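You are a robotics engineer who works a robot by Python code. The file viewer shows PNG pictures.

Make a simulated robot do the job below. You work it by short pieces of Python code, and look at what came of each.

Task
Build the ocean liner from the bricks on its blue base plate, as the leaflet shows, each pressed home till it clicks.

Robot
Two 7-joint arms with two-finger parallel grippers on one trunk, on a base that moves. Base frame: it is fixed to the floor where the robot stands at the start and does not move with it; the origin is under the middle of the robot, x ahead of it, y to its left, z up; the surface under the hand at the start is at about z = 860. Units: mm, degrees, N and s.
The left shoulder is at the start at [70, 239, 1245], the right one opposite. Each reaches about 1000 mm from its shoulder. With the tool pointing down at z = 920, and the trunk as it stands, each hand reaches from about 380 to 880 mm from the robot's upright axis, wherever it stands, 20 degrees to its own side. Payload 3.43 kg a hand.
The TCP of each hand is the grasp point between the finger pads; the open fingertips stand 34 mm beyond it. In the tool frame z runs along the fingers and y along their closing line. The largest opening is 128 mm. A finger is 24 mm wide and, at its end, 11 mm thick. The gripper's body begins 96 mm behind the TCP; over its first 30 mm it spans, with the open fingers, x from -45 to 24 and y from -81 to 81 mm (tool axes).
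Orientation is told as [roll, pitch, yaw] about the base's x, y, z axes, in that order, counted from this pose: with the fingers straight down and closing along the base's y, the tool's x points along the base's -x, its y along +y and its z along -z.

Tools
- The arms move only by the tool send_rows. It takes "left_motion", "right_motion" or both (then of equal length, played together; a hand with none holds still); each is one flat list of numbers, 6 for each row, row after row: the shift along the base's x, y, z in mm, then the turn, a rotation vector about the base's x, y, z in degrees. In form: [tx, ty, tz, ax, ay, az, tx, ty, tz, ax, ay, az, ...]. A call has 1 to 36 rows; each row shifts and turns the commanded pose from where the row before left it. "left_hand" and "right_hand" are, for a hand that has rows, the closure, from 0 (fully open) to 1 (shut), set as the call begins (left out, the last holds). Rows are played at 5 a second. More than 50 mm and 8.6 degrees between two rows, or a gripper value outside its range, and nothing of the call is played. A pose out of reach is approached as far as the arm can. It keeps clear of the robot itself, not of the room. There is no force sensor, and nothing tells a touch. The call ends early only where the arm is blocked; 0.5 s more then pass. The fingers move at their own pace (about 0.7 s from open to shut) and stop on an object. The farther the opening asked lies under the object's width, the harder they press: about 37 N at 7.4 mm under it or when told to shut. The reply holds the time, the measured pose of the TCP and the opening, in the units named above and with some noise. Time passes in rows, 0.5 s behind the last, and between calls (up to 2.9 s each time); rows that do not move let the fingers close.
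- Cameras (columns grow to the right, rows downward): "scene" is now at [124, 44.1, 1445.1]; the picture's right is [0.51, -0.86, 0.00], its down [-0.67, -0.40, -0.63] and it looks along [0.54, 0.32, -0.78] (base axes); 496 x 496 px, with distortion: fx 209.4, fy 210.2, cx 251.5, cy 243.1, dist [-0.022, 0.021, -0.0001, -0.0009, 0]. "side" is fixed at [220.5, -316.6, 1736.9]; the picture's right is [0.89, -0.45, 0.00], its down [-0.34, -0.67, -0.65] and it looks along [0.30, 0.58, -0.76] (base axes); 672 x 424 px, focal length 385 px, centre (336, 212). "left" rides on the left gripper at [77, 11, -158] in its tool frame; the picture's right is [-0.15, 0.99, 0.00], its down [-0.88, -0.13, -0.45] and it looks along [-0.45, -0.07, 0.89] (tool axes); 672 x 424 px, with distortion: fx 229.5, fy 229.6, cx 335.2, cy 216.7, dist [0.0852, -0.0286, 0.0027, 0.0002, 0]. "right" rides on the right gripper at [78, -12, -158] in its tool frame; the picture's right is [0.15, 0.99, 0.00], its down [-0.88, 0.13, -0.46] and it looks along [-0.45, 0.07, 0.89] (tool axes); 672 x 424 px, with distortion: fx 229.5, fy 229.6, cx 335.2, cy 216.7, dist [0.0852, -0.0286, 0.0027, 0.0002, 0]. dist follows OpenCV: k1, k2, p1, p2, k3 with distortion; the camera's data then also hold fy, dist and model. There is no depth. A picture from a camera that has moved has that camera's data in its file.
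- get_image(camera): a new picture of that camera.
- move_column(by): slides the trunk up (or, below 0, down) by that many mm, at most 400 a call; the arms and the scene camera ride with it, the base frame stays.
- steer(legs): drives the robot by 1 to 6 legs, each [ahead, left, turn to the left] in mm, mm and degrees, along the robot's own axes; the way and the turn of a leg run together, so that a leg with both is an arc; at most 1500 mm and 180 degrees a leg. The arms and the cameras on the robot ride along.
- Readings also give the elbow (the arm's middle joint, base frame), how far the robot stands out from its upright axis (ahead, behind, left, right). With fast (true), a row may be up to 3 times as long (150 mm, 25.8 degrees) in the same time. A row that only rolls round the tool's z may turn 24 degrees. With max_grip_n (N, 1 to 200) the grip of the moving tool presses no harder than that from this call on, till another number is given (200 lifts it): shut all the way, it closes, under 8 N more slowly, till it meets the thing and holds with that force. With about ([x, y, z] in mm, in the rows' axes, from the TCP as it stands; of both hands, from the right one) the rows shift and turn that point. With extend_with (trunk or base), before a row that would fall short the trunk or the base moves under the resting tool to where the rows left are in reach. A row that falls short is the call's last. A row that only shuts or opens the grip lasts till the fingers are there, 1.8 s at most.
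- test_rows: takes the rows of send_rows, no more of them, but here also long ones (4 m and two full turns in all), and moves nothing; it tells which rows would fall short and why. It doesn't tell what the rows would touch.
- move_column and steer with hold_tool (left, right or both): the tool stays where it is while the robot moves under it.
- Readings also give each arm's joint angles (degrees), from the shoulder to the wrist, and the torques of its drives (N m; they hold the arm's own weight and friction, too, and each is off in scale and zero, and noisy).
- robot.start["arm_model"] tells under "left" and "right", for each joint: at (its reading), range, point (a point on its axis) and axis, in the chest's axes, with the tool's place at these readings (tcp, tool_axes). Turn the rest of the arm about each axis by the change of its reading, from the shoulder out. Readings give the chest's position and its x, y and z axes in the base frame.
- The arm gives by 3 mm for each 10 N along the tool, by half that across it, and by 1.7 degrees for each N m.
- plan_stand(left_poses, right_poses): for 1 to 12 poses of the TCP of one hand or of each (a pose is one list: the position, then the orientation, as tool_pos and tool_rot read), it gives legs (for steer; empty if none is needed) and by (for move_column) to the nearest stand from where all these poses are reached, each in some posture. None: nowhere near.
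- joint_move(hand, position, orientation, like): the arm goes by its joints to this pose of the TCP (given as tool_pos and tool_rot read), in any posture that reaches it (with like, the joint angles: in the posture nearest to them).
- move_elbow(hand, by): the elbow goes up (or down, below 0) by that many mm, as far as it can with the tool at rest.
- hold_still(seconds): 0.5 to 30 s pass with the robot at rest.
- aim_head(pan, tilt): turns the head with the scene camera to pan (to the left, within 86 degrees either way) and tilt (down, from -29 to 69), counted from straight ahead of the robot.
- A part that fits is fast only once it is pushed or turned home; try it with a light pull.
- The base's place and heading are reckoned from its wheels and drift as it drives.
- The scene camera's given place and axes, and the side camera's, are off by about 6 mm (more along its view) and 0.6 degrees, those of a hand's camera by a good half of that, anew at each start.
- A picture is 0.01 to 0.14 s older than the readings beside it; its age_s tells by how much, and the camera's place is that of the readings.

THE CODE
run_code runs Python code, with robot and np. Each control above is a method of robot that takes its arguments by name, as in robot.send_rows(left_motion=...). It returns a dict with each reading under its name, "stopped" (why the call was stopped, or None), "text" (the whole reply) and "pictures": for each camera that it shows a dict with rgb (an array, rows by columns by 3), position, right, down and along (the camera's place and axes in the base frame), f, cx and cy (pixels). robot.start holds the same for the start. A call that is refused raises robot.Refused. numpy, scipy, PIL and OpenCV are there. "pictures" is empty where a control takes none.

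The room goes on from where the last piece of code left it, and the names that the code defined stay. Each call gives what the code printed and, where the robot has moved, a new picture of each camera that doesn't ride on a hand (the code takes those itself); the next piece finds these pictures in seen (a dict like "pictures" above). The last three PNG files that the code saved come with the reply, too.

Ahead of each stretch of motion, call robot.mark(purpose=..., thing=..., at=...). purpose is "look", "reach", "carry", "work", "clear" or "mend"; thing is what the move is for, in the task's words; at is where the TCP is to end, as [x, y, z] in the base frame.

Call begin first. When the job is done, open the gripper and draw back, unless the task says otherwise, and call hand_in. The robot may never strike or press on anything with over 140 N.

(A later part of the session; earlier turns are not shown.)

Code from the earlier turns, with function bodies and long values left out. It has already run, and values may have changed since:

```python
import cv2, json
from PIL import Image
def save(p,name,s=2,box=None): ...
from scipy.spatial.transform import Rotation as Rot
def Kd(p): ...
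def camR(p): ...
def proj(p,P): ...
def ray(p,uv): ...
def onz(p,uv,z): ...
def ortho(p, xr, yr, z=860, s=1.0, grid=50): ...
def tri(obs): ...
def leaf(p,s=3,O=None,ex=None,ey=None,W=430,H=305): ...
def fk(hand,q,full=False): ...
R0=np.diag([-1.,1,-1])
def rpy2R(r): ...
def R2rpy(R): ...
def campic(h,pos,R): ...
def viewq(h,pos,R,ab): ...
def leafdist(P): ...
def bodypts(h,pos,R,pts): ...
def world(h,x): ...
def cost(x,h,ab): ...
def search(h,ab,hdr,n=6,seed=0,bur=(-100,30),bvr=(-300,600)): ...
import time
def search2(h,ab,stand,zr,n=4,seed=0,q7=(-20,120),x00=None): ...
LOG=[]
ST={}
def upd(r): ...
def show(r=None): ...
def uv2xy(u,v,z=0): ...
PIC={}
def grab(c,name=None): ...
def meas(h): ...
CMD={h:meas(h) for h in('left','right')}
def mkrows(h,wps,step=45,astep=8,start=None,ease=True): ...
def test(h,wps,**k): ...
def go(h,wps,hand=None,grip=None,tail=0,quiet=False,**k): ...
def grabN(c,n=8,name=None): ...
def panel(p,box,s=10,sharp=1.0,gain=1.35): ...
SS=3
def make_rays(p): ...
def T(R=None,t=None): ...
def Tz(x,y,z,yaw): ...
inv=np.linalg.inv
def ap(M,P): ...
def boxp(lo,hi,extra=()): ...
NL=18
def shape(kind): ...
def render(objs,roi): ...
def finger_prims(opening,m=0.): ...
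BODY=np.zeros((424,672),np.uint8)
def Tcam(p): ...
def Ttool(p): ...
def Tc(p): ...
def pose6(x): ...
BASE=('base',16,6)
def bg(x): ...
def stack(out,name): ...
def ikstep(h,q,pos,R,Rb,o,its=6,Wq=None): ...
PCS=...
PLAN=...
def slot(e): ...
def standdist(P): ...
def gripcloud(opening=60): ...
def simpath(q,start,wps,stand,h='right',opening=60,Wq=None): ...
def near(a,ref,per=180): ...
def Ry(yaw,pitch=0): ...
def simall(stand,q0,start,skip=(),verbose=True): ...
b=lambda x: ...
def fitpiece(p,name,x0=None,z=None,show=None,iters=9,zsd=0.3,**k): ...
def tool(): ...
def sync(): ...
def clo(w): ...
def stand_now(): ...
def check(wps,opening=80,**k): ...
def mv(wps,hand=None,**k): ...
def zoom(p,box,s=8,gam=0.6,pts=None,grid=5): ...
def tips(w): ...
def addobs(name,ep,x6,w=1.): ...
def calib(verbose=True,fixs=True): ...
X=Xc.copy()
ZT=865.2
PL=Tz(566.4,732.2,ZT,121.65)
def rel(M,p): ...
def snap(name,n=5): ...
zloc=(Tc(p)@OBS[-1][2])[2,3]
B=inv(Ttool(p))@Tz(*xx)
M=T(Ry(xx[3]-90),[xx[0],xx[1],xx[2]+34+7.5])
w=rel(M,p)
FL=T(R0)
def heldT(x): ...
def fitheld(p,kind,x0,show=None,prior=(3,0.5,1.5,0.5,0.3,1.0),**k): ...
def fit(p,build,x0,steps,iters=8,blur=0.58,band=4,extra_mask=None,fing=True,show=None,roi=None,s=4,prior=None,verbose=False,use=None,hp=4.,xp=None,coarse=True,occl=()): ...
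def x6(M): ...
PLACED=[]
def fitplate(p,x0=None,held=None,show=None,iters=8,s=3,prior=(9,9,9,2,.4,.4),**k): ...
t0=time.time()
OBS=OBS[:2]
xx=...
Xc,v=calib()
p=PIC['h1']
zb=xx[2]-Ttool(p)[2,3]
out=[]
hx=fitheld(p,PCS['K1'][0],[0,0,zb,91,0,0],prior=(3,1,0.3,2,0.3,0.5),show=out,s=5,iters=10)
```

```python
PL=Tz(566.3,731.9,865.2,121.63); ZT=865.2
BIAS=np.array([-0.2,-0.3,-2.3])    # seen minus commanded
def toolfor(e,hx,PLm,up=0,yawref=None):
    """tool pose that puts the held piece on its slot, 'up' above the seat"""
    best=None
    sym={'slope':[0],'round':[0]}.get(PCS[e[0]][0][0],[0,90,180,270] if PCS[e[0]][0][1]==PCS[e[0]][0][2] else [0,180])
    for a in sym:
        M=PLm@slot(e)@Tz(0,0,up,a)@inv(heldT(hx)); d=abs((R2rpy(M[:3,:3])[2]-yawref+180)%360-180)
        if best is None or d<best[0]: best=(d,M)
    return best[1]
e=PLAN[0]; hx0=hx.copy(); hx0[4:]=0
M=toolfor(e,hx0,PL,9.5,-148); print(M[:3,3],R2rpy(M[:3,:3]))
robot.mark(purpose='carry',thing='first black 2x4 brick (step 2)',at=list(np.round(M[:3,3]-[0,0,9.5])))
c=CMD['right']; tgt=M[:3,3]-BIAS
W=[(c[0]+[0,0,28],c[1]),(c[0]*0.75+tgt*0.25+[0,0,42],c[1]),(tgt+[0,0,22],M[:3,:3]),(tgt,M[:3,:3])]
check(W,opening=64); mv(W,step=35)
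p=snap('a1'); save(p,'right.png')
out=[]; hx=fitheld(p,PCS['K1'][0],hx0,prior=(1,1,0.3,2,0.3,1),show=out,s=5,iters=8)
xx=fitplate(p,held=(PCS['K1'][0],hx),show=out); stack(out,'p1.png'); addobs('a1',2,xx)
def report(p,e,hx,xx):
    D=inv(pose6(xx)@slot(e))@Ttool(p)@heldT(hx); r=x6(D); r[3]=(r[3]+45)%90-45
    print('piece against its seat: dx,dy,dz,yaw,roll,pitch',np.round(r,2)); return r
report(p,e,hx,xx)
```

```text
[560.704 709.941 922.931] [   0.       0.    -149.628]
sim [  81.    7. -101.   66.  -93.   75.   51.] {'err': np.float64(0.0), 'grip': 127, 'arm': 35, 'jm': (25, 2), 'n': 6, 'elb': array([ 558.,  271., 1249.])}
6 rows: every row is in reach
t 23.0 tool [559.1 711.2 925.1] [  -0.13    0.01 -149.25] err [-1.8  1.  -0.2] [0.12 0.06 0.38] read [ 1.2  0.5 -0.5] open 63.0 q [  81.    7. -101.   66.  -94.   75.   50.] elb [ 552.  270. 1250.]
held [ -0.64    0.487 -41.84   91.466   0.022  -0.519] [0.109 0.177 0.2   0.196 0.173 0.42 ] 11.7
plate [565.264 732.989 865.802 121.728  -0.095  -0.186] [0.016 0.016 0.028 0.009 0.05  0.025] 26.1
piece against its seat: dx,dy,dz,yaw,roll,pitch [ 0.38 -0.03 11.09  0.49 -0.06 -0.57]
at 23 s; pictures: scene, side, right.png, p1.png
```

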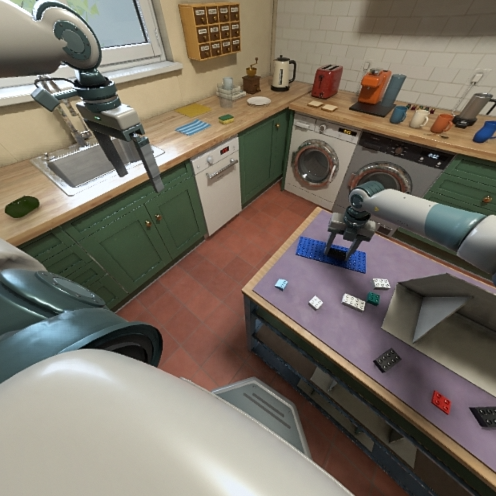

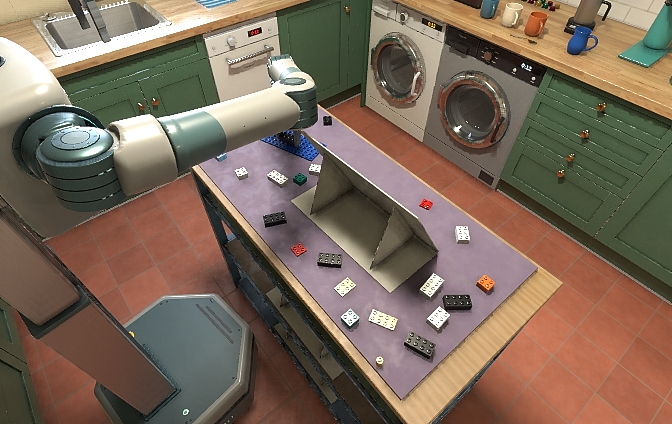

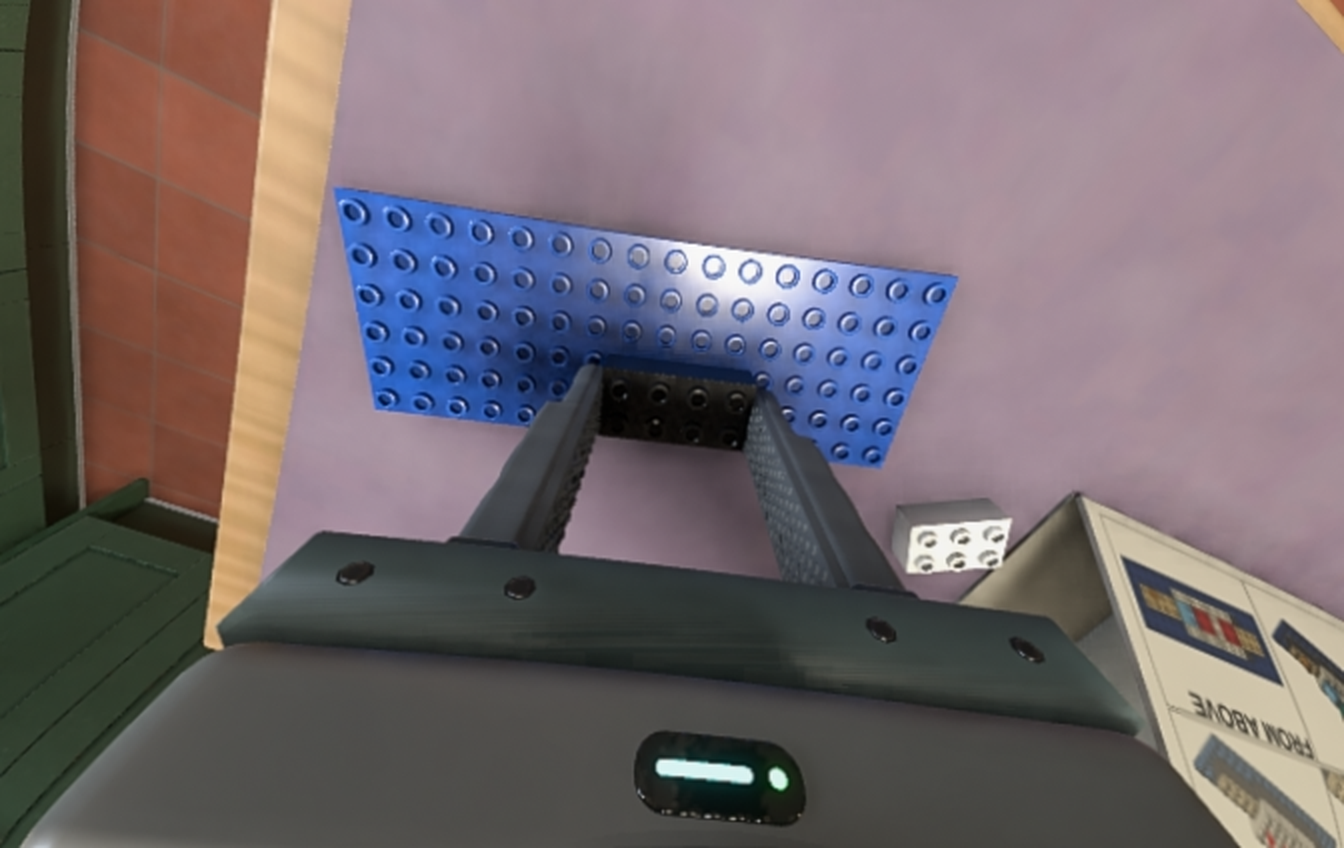

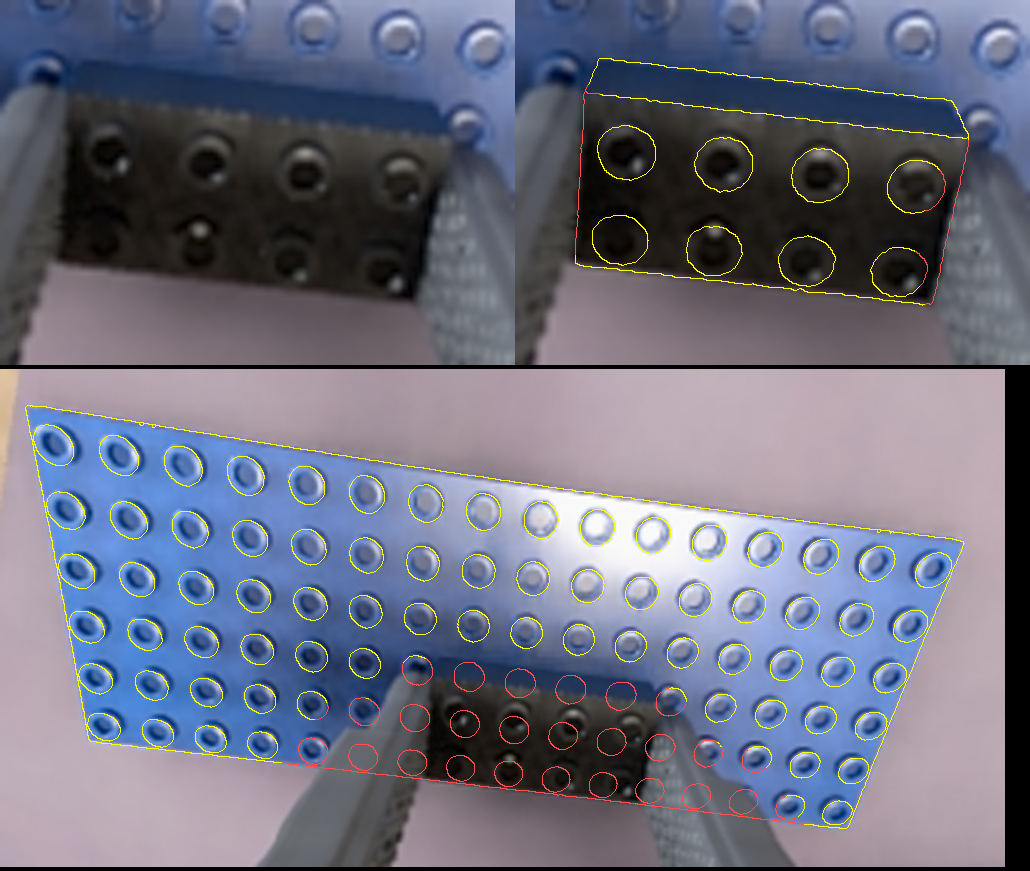

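```python
hx0=(hx0+hx)/2; hx0[4:]=0
PLp=pose6(xx)
M=toolfor(e,hx0,PLp,0,-148); w=rel(M,p); print(w[0]-CMD['right'][0])
mv([(w[0]+[0,0,6],w[1]),w],step=6,ease=False)
def look(name,e,hxp,xp,prior=(1,1,1,2,0.5,1.5),pic=True):
    p=snap(name); out=[]
    hx=fitheld(p,PCS[e[0]][0],hxp,prior=prior,show=out,s=4,iters=7,coarse=False)
    xx=fitplate(p,np.r_[xp[:4],0,0],held=(PCS[e[0]][0],hx),show=out,iters=7,s=2)
    r=report(p,e,hx,xx); print('torques',p['tau'])
    if pic: stack(out,'p1.png')
    return p,hx,xx,r
p,hx,xx,r=look('a1b',e,hx0,xx)
print(PIC['a1']['tau'])
```

```text
[  0.362  -0.377 -11.096]
t 23.8 tool [561.1 710.1 916.2] [  -0.04    0.09 -149.84] err [-0.1  0.2  2. ] [-0.   -0.02  0.17] read [ 1.   1.4 -0.8] open 63.0 q [  80.    7. -101.   65.  -94.   75.   50.] elb [ 552.  270. 1245.]
held [ -0.352   0.357 -41.948  91.308  -0.502  -0.482] [0.129 0.181 0.309 0.188 0.192 0.443] 11.6
plate [566.316 732.494 865.398 121.645  -0.278  -0.216] [0.015 0.015 0.026 0.008 0.043 0.023] 27.0
piece against its seat: dx,dy,dz,yaw,roll,pitch [-0.69 -0.29  2.56 -0.17 -0.69 -0.66]
torques [26.22, -3.39, 8.98, 2.2, 0.15, 0.03, 0.28]
[31.71, -2.21, 11.37, 1.87, -0.04, 0.01, 0.43]
at 24 s; pictures: scene, side, p1.png
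```

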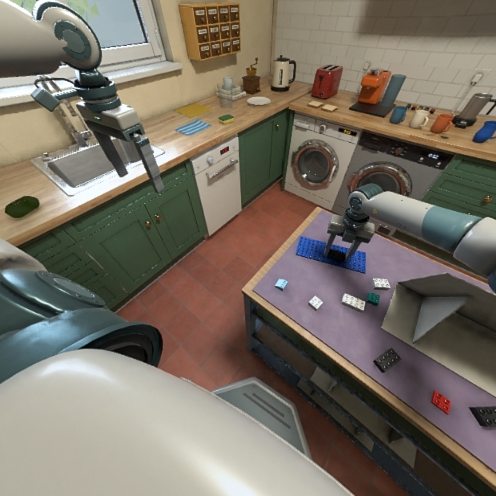

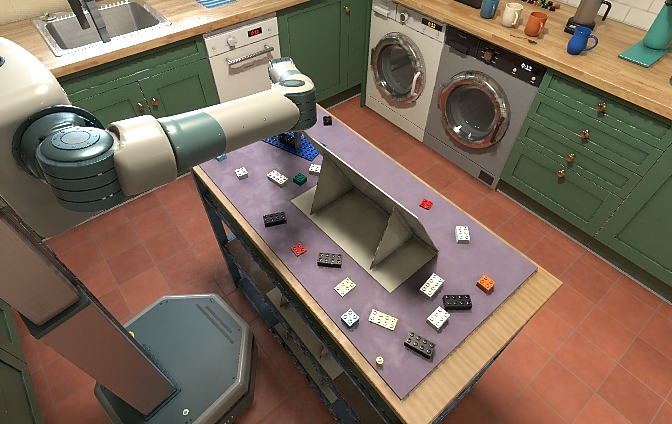

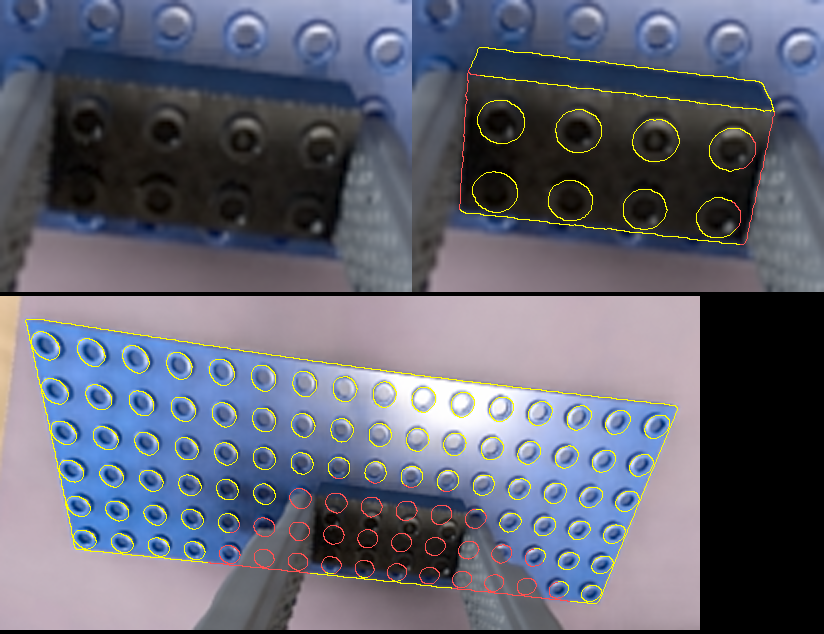

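```python
robot.mark(purpose='work',thing='press the first black 2x4 brick home',at=[561,710,913])
c=CMD['right']; SEAT=c[0].copy()
mv([(c[0]+[0,0,-7],c[1])],step=3.6,ease=False)
p,hx,xx,r=look('a1c',e,hx0,xx)
```

```text
t 24.4 tool [560.6 709.9 917.1] [  -0.      0.08 -149.65] err [-0.6  0.1 10. ] [-0.05 -0.03  0.36] read [ 1.6  1.6 -1.9] open 63.0 q [  80.    6. -101.   64.  -94.   75.   50.] elb [ 554.  272. 1244.]
held [ -0.363   0.333 -41.722  91.282  -0.628  -0.211] [0.132 0.184 0.315 0.186 0.193 0.441] 11.8
plate [565.711 732.279 866.367 121.72   -0.145  -0.221] [0.015 0.015 0.026 0.008 0.043 0.023] 26.5
piece against its seat: dx,dy,dz,yaw,roll,pitch [-0.64 -0.38  2.71 -0.09 -0.69 -0.43]
torques [17.72, -4.64, 4.73, 0.5, 0.11, -1.05, 0.27]
at 24 s; pictures: scene, side, p1.png
```

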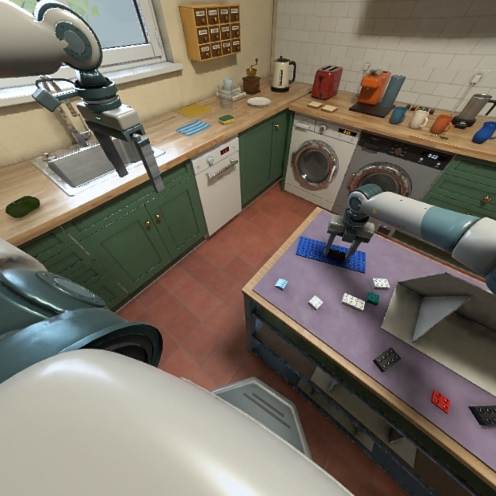

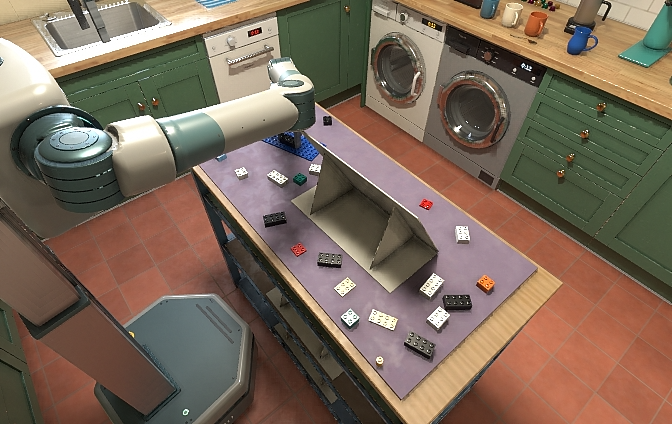

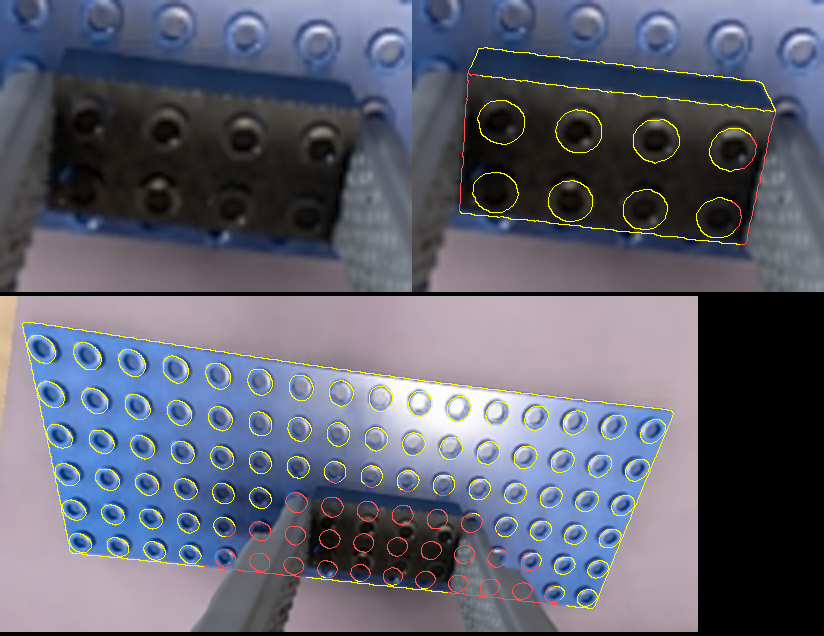

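```python
c=CMD['right']
mv([(c[0]+[0,0,-8],c[1])],step=4.1,ease=False)
p,hx,xx,r=look('a1d',e,hx0,xx)
```

```text
t 25.1 tool [560.6 709.9 917.1] [  -0.04    0.16 -149.59] err [-0.6  0.  17.9] [ 0.03 -0.07  0.42] read [ 1.6  1.7 -1.9] open 63.1 q [  80.    6. -101.   63.  -94.   74.   49.] elb [ 552.  274. 1241.]
held [ -0.35    0.427 -41.606  91.203  -0.71   -0.431] [0.139 0.193 0.324 0.194 0.2   0.462] 12.3
plate [565.689 732.202 866.394 121.684  -0.151  -0.201] [0.015 0.016 0.026 0.008 0.043 0.023] 26.5
piece against its seat: dx,dy,dz,yaw,roll,pitch [-0.71 -0.44  2.78 -0.07 -0.7  -0.6 ]
torques [8.8, -2.09, -3.37, -0.79, -0.18, -1.36, 0.35]
at 25 s; pictures: scene, side, p1.png
```

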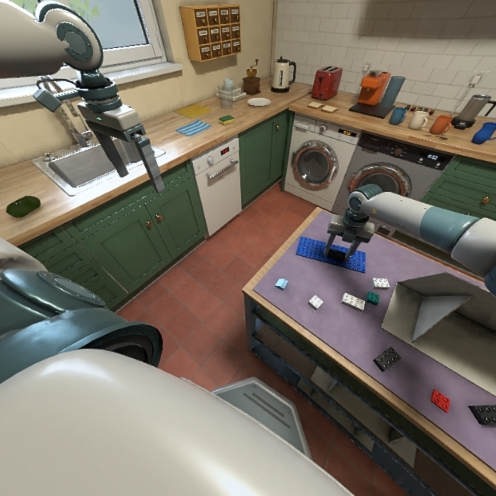

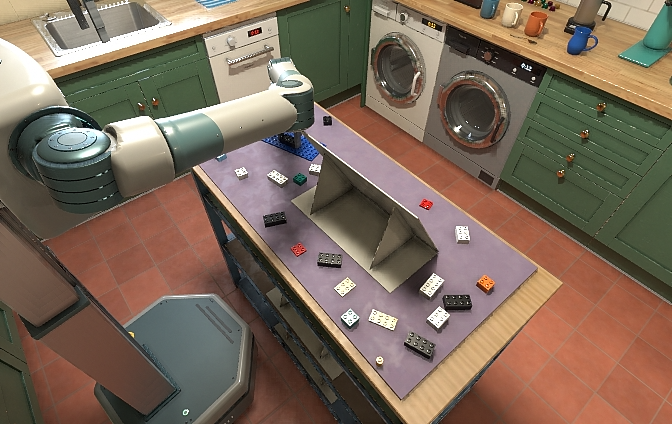

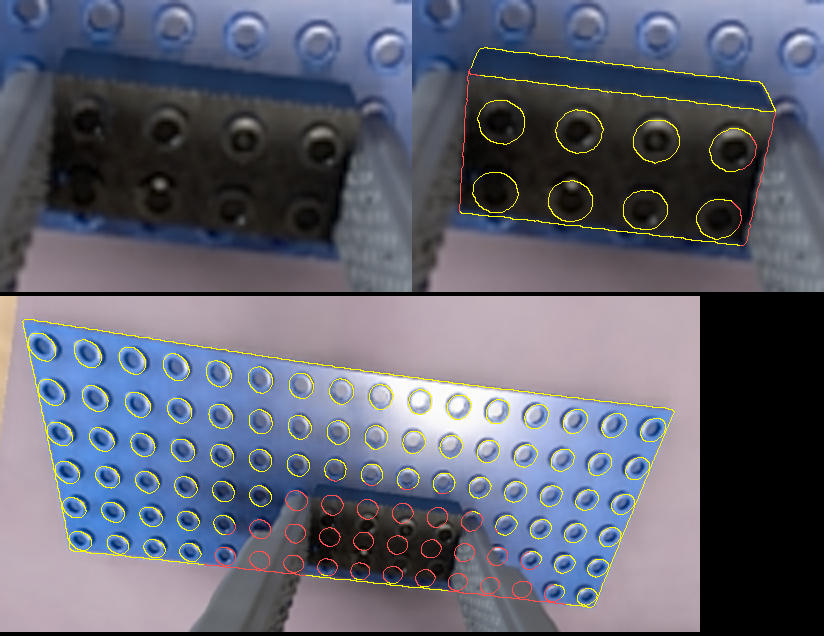

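```python
c=CMD['right']
mv([(c[0]+[0,0,-7],c[1])],step=3.6,ease=False)
p,hx,xx,r=look('a1e',e,hx0,xx); print(ST['chest position'],ST['chest axes'])
```

```text
t 25.9 tool [561.5 711.  914. ] [  -0.05    0.12 -149.51] err [ 0.2  1.1 21.9] [ 0.01 -0.04  0.5 ] read [ 0.4  1.3 -0.7] open 63.1 q [  79.    6. -101.   63.  -94.   74.   49.] elb [ 553.  278. 1238.]
held [  0.429   0.446 -40.204  89.824  -0.681   0.222] [0.126 0.164 0.297 0.177 0.189 0.402] 12.1
plate [566.761 732.789 865.955 121.722  -0.069  -0.235] [0.015 0.015 0.024 0.008 0.042 0.022] 26.3
piece against its seat: dx,dy,dz,yaw,roll,pitch [-0.17  0.3   1.55 -1.41 -0.62  0.03]
torques [4.74, -2.47, -6.42, -0.97, -0.29, -1.93, 0.35]
[-80.7, 458.6, 1325.6] [[0.9334, 0.3588, 0.0017], [-0.3588, 0.9334, -0.0018], [-0.0022, 0.0011, 1.0]]
at 26 s; pictures: scene, side, p1.png
```

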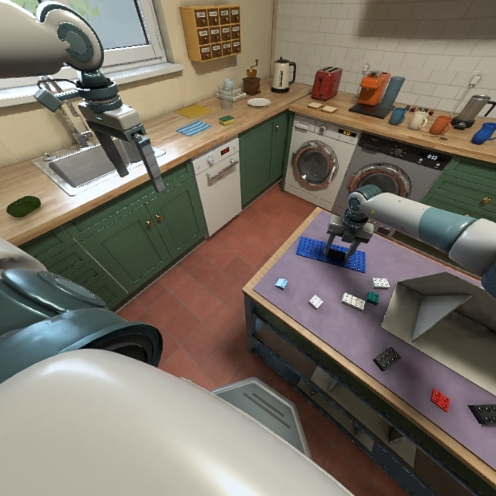

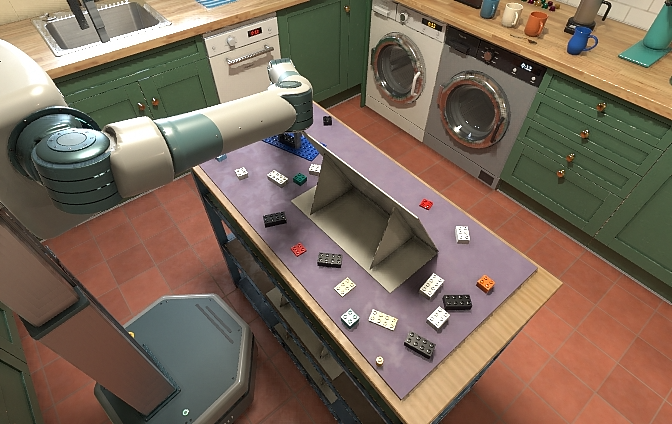

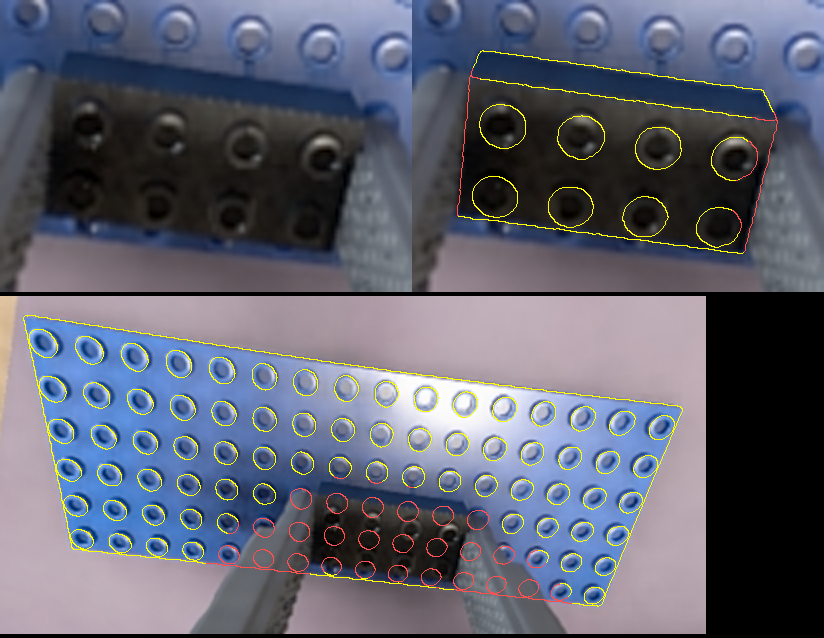

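```python
a_=PIC['a1d'];b_=PIC['a1e']
o1=zoom(a_,(270,160,410,240),10,0.5); o2=zoom(b_,(270,160,410,240),10,0.5)
Image.fromarray(np.concatenate([o1,o2],0)).save('p1.png')
for n in['a1d','a1e']:
    q=PIC[n]=dict(PIC[n])
    for x0 in ([0,0.3,-41,91,0,0],[0,0.3,-41,90,0,0],[0,.3,-41,91.2,0,2],[0,.3,-41,91.2,0,-2]):
        fitheld(q,PCS['K1'][0],x0,prior=(3,3,3,4,4,4),iters=12,coarse=False)
```

```text
held [ -0.291   0.478 -41.512  91.259  -1.061  -0.662] [0.145 0.209 0.347 0.205 0.218 0.501] 12.3
held [ -0.297   0.431 -41.453  91.227  -1.044  -0.495] [0.142 0.205 0.343 0.203 0.215 0.492] 12.3
held [ -0.316   0.438 -41.381  91.204  -1.098  -0.432] [0.137 0.205 0.334 0.204 0.214 0.493] 12.3
held [ -0.295   0.525 -41.462  91.286  -1.085  -0.643] [0.142 0.213 0.342 0.21  0.214 0.508] 12.3
held [  0.365   0.387 -39.66   89.708  -1.11    0.469] [0.13  0.179 0.306 0.183 0.204 0.432] 12.2
held [  0.356   0.36  -39.618  89.685  -1.108   0.503] [0.13  0.176 0.308 0.179 0.201 0.426] 12.2
held [  0.36    0.331 -39.611  89.642  -1.173   0.665] [0.129 0.171 0.308 0.179 0.205 0.418] 12.2
held [  0.315   0.347 -39.519  89.729  -1.132   0.479] [0.13  0.179 0.305 0.185 0.206 0.435] 12.2
at 26 s; pictures: p1.png
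```

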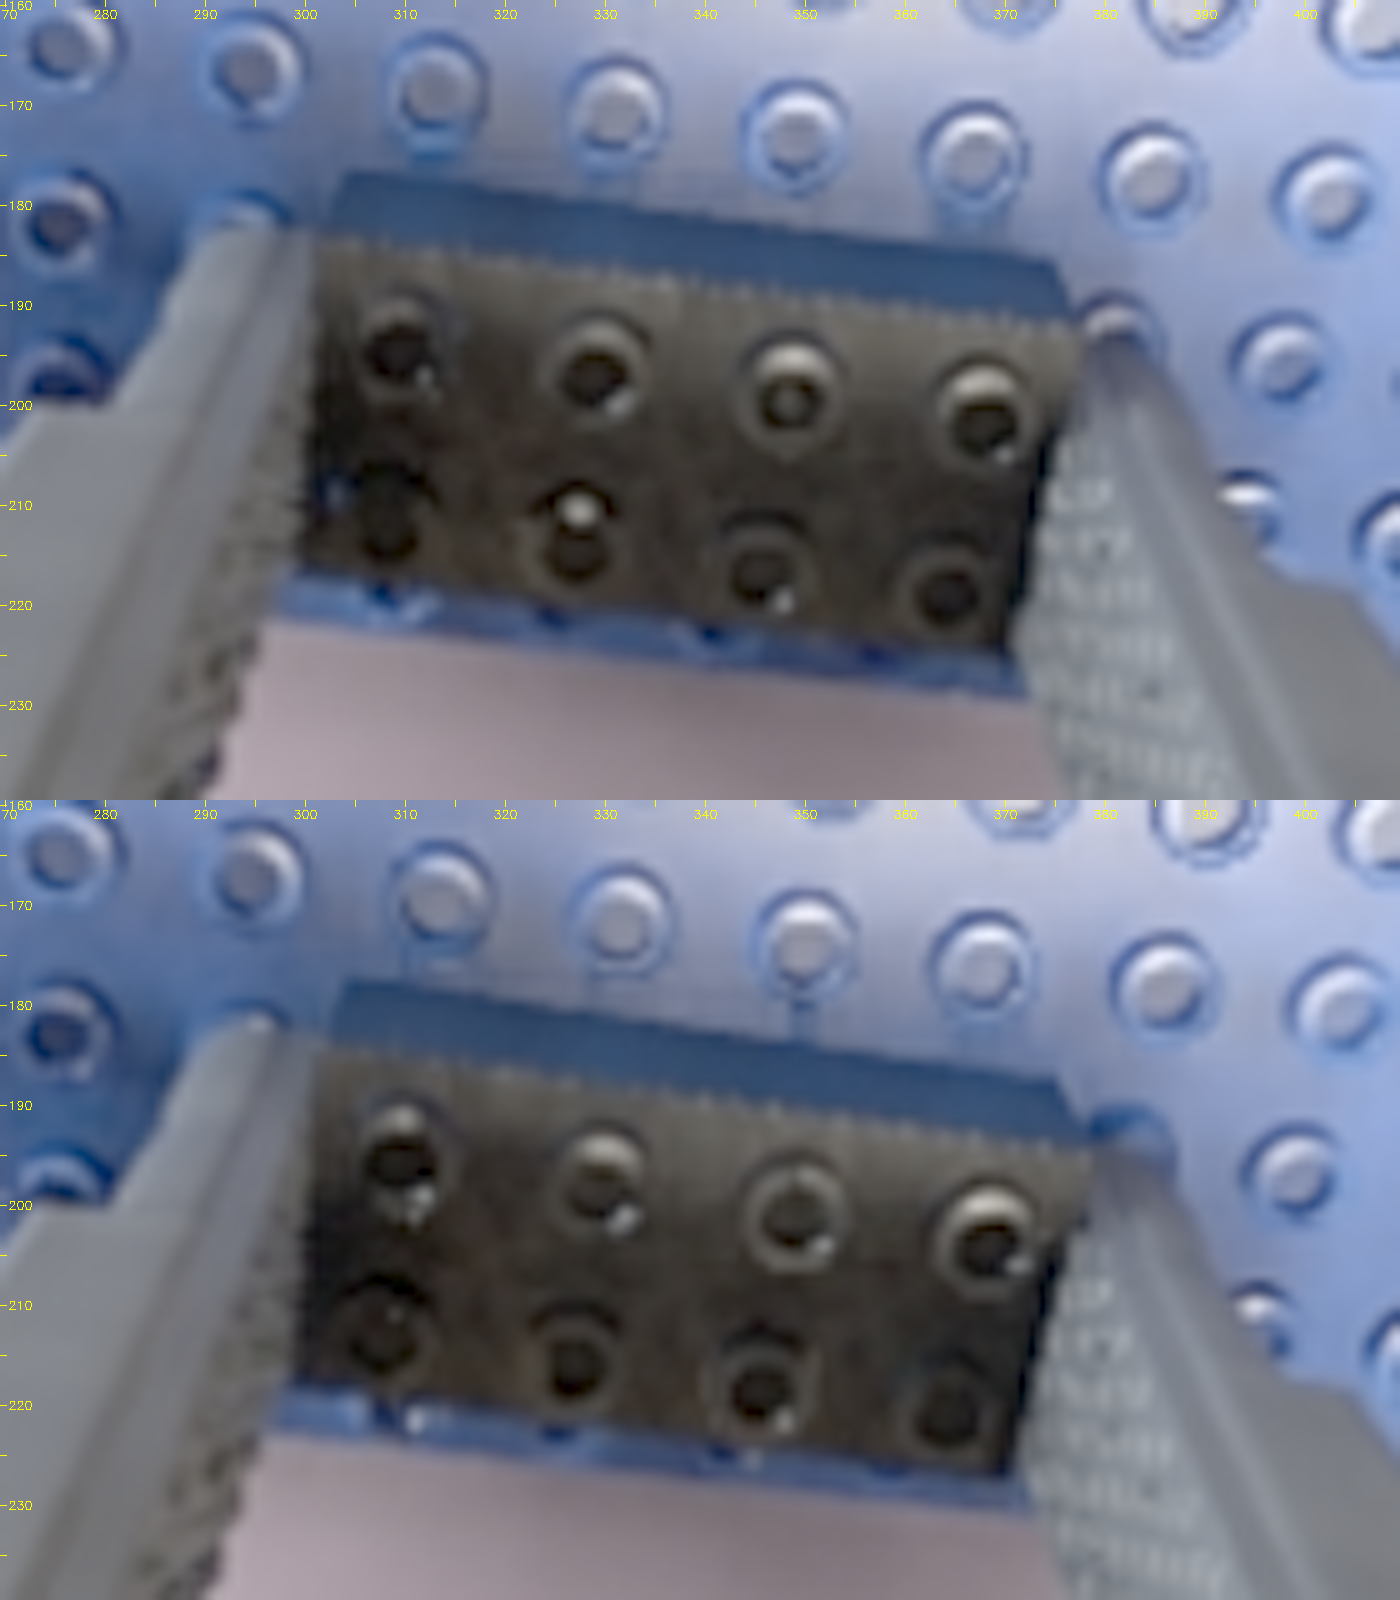

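```python
c=CMD['right']; Rz=lambda a:Rot.from_euler('z',a,degrees=True).as_matrix()
mv([(SEAT+[0,0,-6],c[1]),(SEAT+[0,0,-0.5],Rz(1.5)@c[1])],step=16,ease=False)
p,hx,xx,r=look('a1f',e,hx,xx,prior=(1,1,1,2,1,1))
```

```text
t 26.9 tool [560.4 709.3 913.6] [  -0.02    0.06 -148.65] err [-0.8 -0.5 -0. ] [-0.03 -0.   -0.14] read [ 1.1  1.2 -0.9] open 63.0 q [  80.    7. -101.   65.  -94.   74.   49.] elb [ 554.  272. 1242.]
held [  0.3     0.33  -39.437  89.721  -1.09    0.38 ] [0.126 0.164 0.292 0.171 0.201 0.396] 10.9
plate [565.62  731.088 865.496 121.754  -0.113  -0.225] [0.015 0.015 0.025 0.008 0.042 0.022] 25.7
piece against its seat: dx,dy,dz,yaw,roll,pitch [-0.06  0.09  2.37 -0.68 -1.14  0.18]
torques [30.43, -2.54, 10.87, 0.37, 0.1, -0.11, 0.27]
at 27 s; pictures: scene, side, p1.png
```

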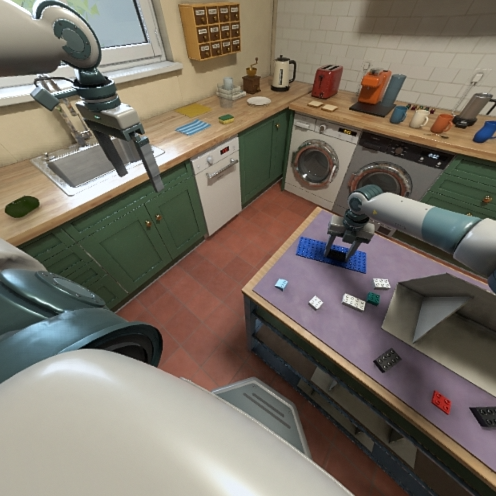

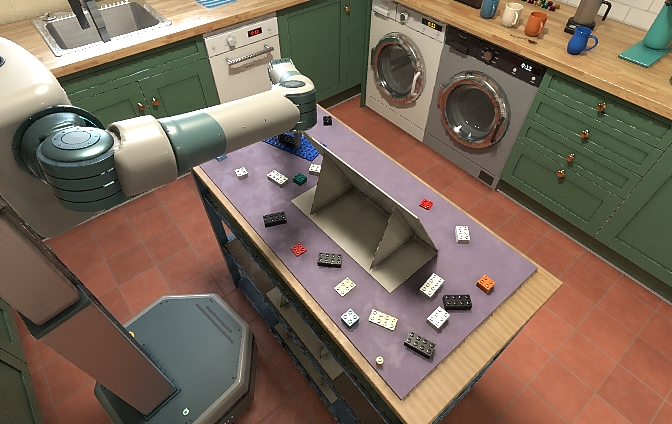

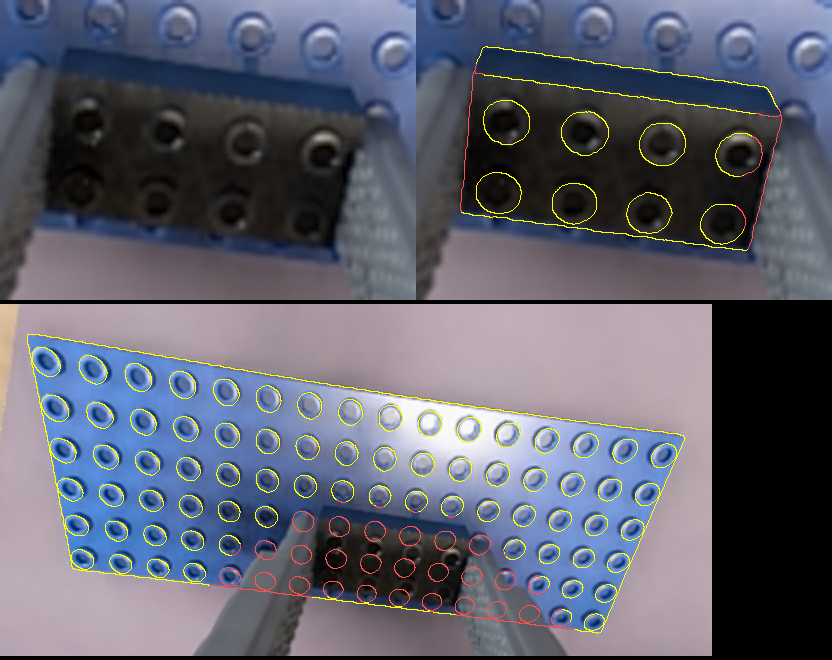

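```python
c=CMD['right']; Rq=Rz(0.5)@c[1]
def rows_go(wps_rows,hand=None,grip=None):
    """explicit rows: list of (pos,R) reached one per row"""
    c=CMD['right']; rows=[]
    for P_,R_ in wps_rows:
        rows+=list(np.array(P_,float)-c[0])+list(np.degrees(Rot.from_matrix(R_@c[1].T).as_rotvec())); c=(np.array(P_,float),R_)
    kw=dict(right_motion=[float(v) for v in rows])
    if hand is not None: kw['right_hand']=float(hand)
    if grip is not None: kw['max_grip_n']=grip
    r=upd(robot.send_rows(**kw))
    if r['stopped']: print('STOPPED',r['stopped'],r['text']); sync(); return r
    CMD['right']=c; p_,R_=tool()
    print('t',r['time_s'],'tool',np.round(p_,1),np.round(R2rpy(R_),2),'err',np.round(p_-c[0],1),'open',ST['right_opening'],'tau',ST['right_joint torques'][:4])
    return r
rows_go([(c[0],Rq),(c[0]+[0,0,1],Rq),(c[0]+[0,0,12],Rq),(c[0]+[0,0,24],Rq)],hand=clo(73))
def fitloose(p,e,PLp,x0=(0,0,0,0,0,0),show=None,prior=(3,3,3,4,0.7,0.7),**k):
    Ci=inv(Tc(p)); kind=PCS[e[0]][0]
    def bld(x): return [(kind,Ci@PLp@slot(e)@pose6(x),0),(BASE,Ci@PLp,1)]+[(PCS[f[0]][0],Ci@PLp@slot(f),2+i) for i,f in enumerate(PLACED) if f is not e]
    xx,sd,er=fit(p,bld,x0,[.3,.3,.5,.6 if kind[0]!='round' else 1e-3,1,1],prior=prior,show=show,use=[0],coarse=False,**k); print(e[0],'against its seat',xx,sd,round(er,1)); return xx
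p=snap('a1g'); out=[]
xx=fitplate(p,np.r_[xx[:4],0,0],show=out,iters=7,s=2,occl_=None) if False else None
PLACED.append(e); xx=fitplate(p,show=out,iters=7,s=2); PLACED.pop()
fitloose(p,e,pose6(xx),(0,0,2,0,0,0),show=out,s=5); stack(out,'p1.png')
print('tips above plate top',Ttool(p)[2,3]-34-xx[2]-6.4)
```

```text
t 28.2 tool [561.7 708.  936.7] [   0.12    0.07 -148.04] err [ 0.5 -1.8 -0.9] open 72.8 tau [32.37, -3.81, 12.61, 1.3]
plate [565.061 734.383 865.465 121.916   0.166  -0.235] [0.021 0.023 0.042 0.012 0.07  0.035] 25.8
K1 against its seat [0.124 0.705 2.138 0.212 0.233 0.369] [0.16  0.139 0.38  0.174 0.241 0.428] 12.4
tips above plate top 30.860745021001982
at 28 s; pictures: scene, side, p1.png
```

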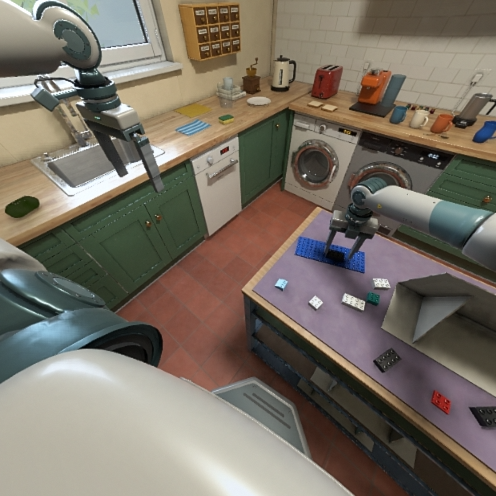

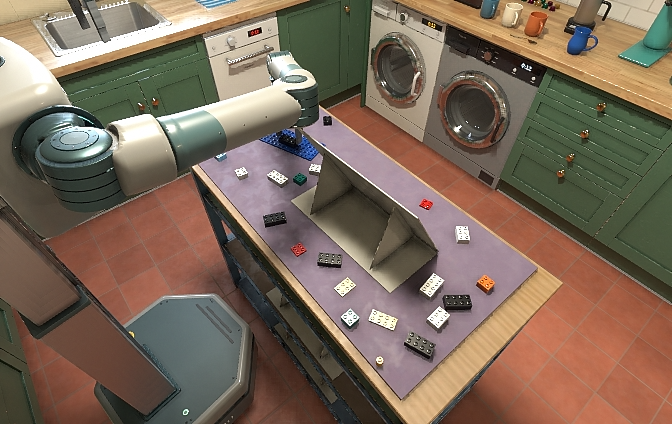

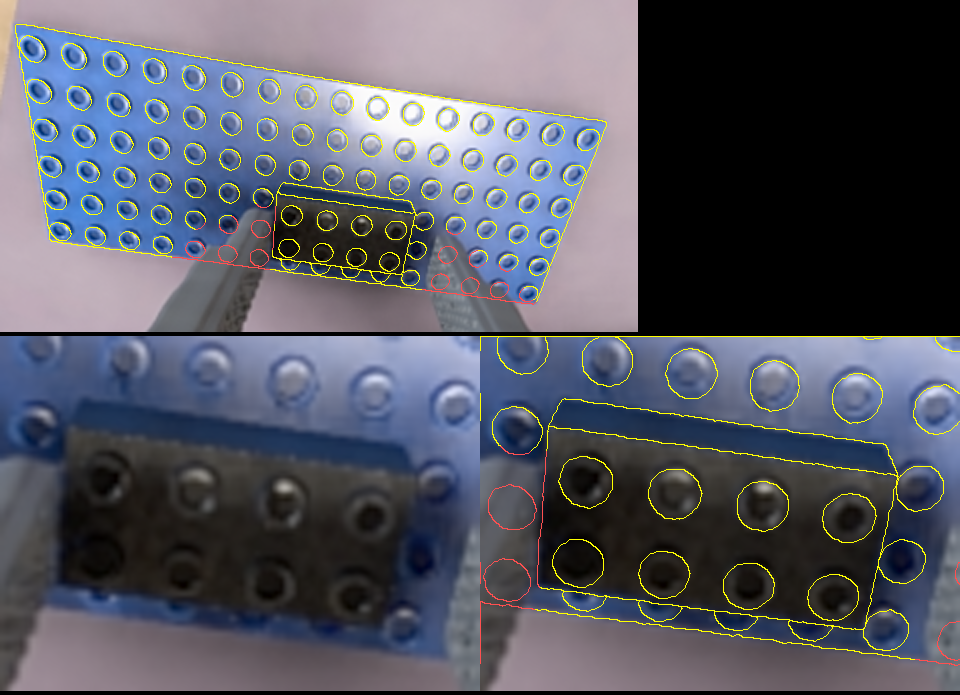

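```python
p0=PIC['a1g']; p=snap('a1h'); print(p0['position'],p['position'],p0['age_s'],np.abs(p0['f32']-p['f32']).mean())
out=[]
PLACED.append(e); xx=fitplate(p,np.r_[xx[:4],0,0],show=out,iters=10,s=3,verbose=True); PLACED.pop()
fitloose(p,e,pose6(xx),(0,0,2,0,0,0),show=out,s=5); stack(out,'p1.png')
print('tool in slot',x6(inv(pose6(xx)@slot(e))@Ttool(p)@FL))
```

```text
[ 621.2  759.7 1094.8] [ 621.2  759.7 1094.8] 0.091 0.9898821
0 [565.12 734.55 865.15 121.94   0.15  -0.35] 14.1
1 [565.15 734.53 865.12 121.9   -0.09  -0.62] 17.8
2 [565.08 734.59 865.43 121.89  -0.21  -0.45] 25.4
3 [565.06 734.6  865.61 121.9   -0.16  -0.32] 25.3
4 [565.06 734.61 865.69 121.9   -0.15  -0.26] 25.3
5 [565.06 734.61 865.71 121.9   -0.15  -0.25] 25.3
6 [565.06 734.61 865.73 121.9   -0.15  -0.24] 25.3
7 [565.06 734.61 865.73 121.9   -0.16  -0.24] 25.3
8 [565.06 734.61 865.74 121.9   -0.16  -0.23] 25.3
plate [565.06  734.611 865.742 121.902  -0.164  -0.233] [0.018 0.017 0.035 0.01  0.055 0.029] 25.3
K1 against its seat [-0.063  0.8    1.839  0.204  0.48   0.25 ] [0.157 0.137 0.374 0.171 0.24  0.423] 12.3
tool in slot [-4.502  0.661 64.716 90.061  0.356 -0.09 ]
at 28 s; pictures: p1.png
```

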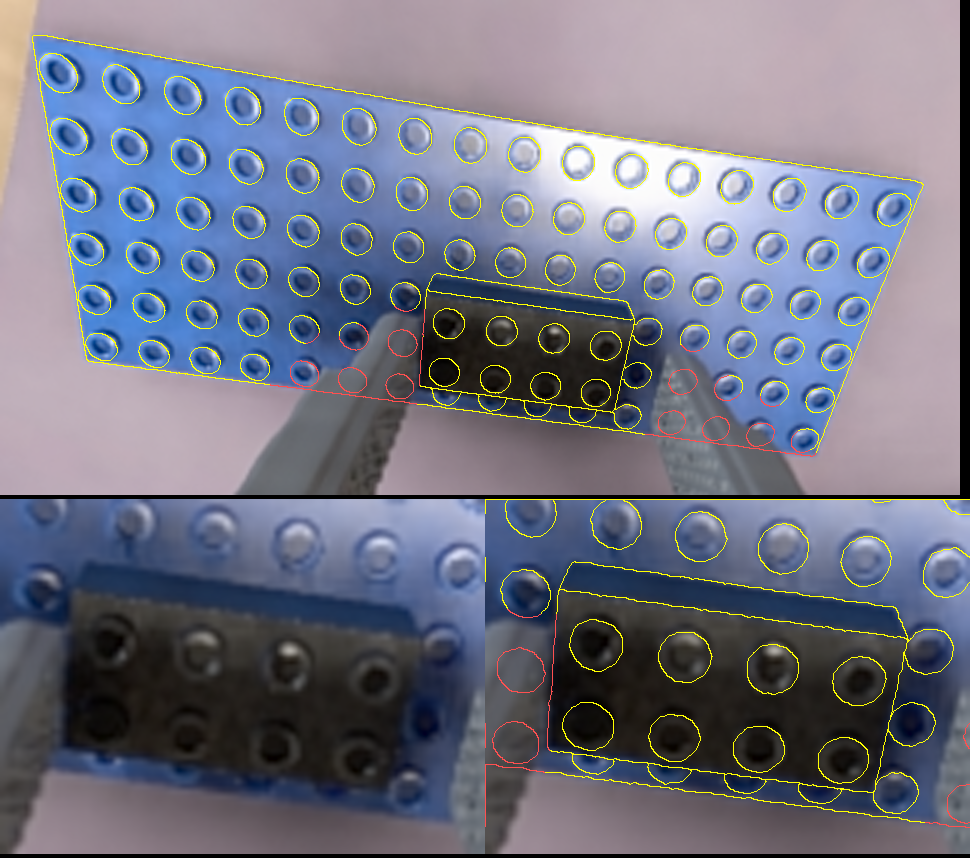

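```python
PCS['Wa']=(PCS['Wa'][0],588,540,-43.3)
for n,x0 in [('a1',(565.26,732.99,865.8,121.7,0,0)),('a1f',(565.62,731.09,865.5,121.75,0,0)),('a1h',(565.06,734.6,865.7,121.9,0,0))]:
    q=PIC[n]; w_=fitpiece(q,'Wa',(588+x0[0]-566.3,540+x0[1]-731.9,-43.3),z=x0[2],zsd=0.1,iters=10)
    print(n,'Wa minus plate',w_[:2]-x0[:2],'cmd',q['cmd'][0],'implied',Ttool(q)[:3,3],'read',q['tool_pos'])
for l in LOG[-8:]: print(l['time_s'],l['right_tool_pos'],l['chest position'],l['chest axes'][0],l['robot x, y, heading'],l['right_joint angles'])
```

```text
Wa [587.011 541.674 865.785 -43.404] [0.027 0.102 0.088 0.075] 20.6
a1 Wa minus plate [  21.751 -191.316] cmd [560.904 710.241 925.231] implied [559.14  711.244 925.055] read [560.3 711.7 924.6]
Wa [586.871 540.981 865.451 -43.524] [0.027 0.104 0.087 0.073] 18.4
a1f Wa minus plate [  21.251 -190.109] cmd [561.266 709.865 913.635] implied [560.447 709.324 913.607] read [561.5 710.5 912.7]
Wa [589.016 540.871 865.677 -43.736] [0.033 0.108 0.095 0.11 ] 21.7
a1h Wa minus plate [  23.956 -193.729] cmd [561.266 709.865 937.635] implied [561.731 708.048 936.726] read [560.5 710.2 936.4]
21.1 [417.9, 748.6, 906.6] [-74.5, 462.3, 1325.1] [0.9334, 0.3589, -0.0034] [-77.9, 455.3, 21.2] [79.7, 2.2, -104.2, 82.4, -98.8, 74.3, 66.4]
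23.0 [560.3, 711.7, 924.6] [-74.3, 462.3, 1325.1] [0.9334, 0.3589, -0.0036] [-77.9, 455.3, 21.2] [80.7, 7.1, -100.8, 65.8, -93.7, 75.1, 50.4]
23.8 [562.1, 711.5, 915.4] [-74.8, 461.6, 1325.3] [0.9334, 0.3588, -0.003] [-77.9, 455.3, 21.2] [80.0, 6.7, -101.0, 64.7, -94.1, 74.6, 50.3]
24.4 [562.2, 711.5, 915.2] [-77.5, 460.3, 1325.7] [0.9334, 0.3587, -0.0013] [-77.9, 455.3, 21.2] [79.8, 6.4, -101.0, 63.9, -94.0, 74.6, 49.7]
25.1 [562.2, 711.6, 915.2] [-80.5, 458.8, 1325.6] [0.9334, 0.3589, 0.0006] [-77.9, 455.3, 21.2] [79.7, 6.3, -100.9, 63.3, -94.0, 74.5, 49.1]
25.9 [561.9, 712.3, 913.3] [-80.7, 458.6, 1325.6] [0.9334, 0.3588, 0.0017] [-77.9, 455.3, 21.2] [79.4, 6.0, -100.9, 62.6, -94.0, 74.4, 48.7]
26.9 [561.5, 710.5, 912.7] [-73.8, 463.1, 1325.4] [0.9333, 0.3591, -0.0035] [-77.8, 455.4, 21.2] [79.9, 6.8, -101.0, 64.9, -94.3, 74.5, 49.2]
28.2 [560.5, 710.2, 936.4] [-74.0, 462.7, 1325.8] [0.9334, 0.3589, -0.0034] [-77.9, 455.3, 21.2] [81.6, 7.6, -100.4, 66.9, -93.5, 76.1, 49.6]
at 28 s; pictures: none, as the robot has not moved
```

```python
PLp=pose6(np.r_[xx[:4],0,0]); PL=Tz(xx[0],xx[1],865.4,xx[3])
M=PLp@slot(e)@Tz(0,0.5,66.5,90)@inv(FL); w=rel(M,p); print(w[0]-CMD['right'][0])
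rows_go([w,w,(w[0]+[0,0,-1],w[1]),(w[0]+[0,0,-6],w[1]),(w[0]+[0,0,-10],w[1])],hand=clo(2))
def tipsinfo(name,e,xp,pic=True):
    p=snap(name); out=[]
    xx=fitplate(p,np.r_[xp[:4],0,0],show=out,iters=7,s=3,occl=[(PCS[e[0]][0],inv(Tc(p))@pose6(np.r_[xp[:4],0,0])@slot(e))])
    t=x6(inv(pose6(xx)@slot(e))@Ttool(p)@FL); print('tool in slot',t,'force',round((TAU0-p['tau'][0])/0.616,1))
    if pic: stack(out,'p1.png')
    return p,xx,t
def fitplate(p,x0=None,held=None,show=None,iters=8,s=3,prior=(9,9,9,2,.4,.4),occl=(),**k):
    x0=x6(PL) if x0 is None else x0; Ci=inv(Tc(p))
    def bld(x):
        M=Ci@pose6(x); return [(BASE,M,0)]+[(PCS[e[0]][0],M@slot(e),1+i) for i,e in enumerate(PLACED)]
    xx,sd,e=fit(p,bld,x0,[.35,.35,.4,.2,.4,.2],iters=iters,show=show,s=s,prior=prior,xp=np.r_[x0[:4],0,0],occl=list(occl)+([] if held is None else [(held[0],inv(X)@heldT(held[1]))]),**k)
    print('plate',xx,round(e,1)); return xx
TAU0=32.
p,xx,t=tipsinfo('a1i',e,x6(PL))
Image.fromarray(zoom(p,(280,160,400,240),10,0.5,pts=tips(p['opening']))).save('p2.png')
```

```text
[-2.223  4.26   1.916]
t 29.4 tool [559.5 712.8 936.4] [  -0.2     0.43 -148.05] err [ 0.4 -1.3  6.8] open 0.1 tau [22.37, -3.73, 7.53, 1.16]
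plate [564.593 734.177 865.868 121.926  -0.146  -0.29 ] 25.3
tool in slot [ 0.953 -0.555 64.229 90.026  0.089  0.282] force 15.6
at 29 s; pictures: scene, side, p1.png, p2.png
```

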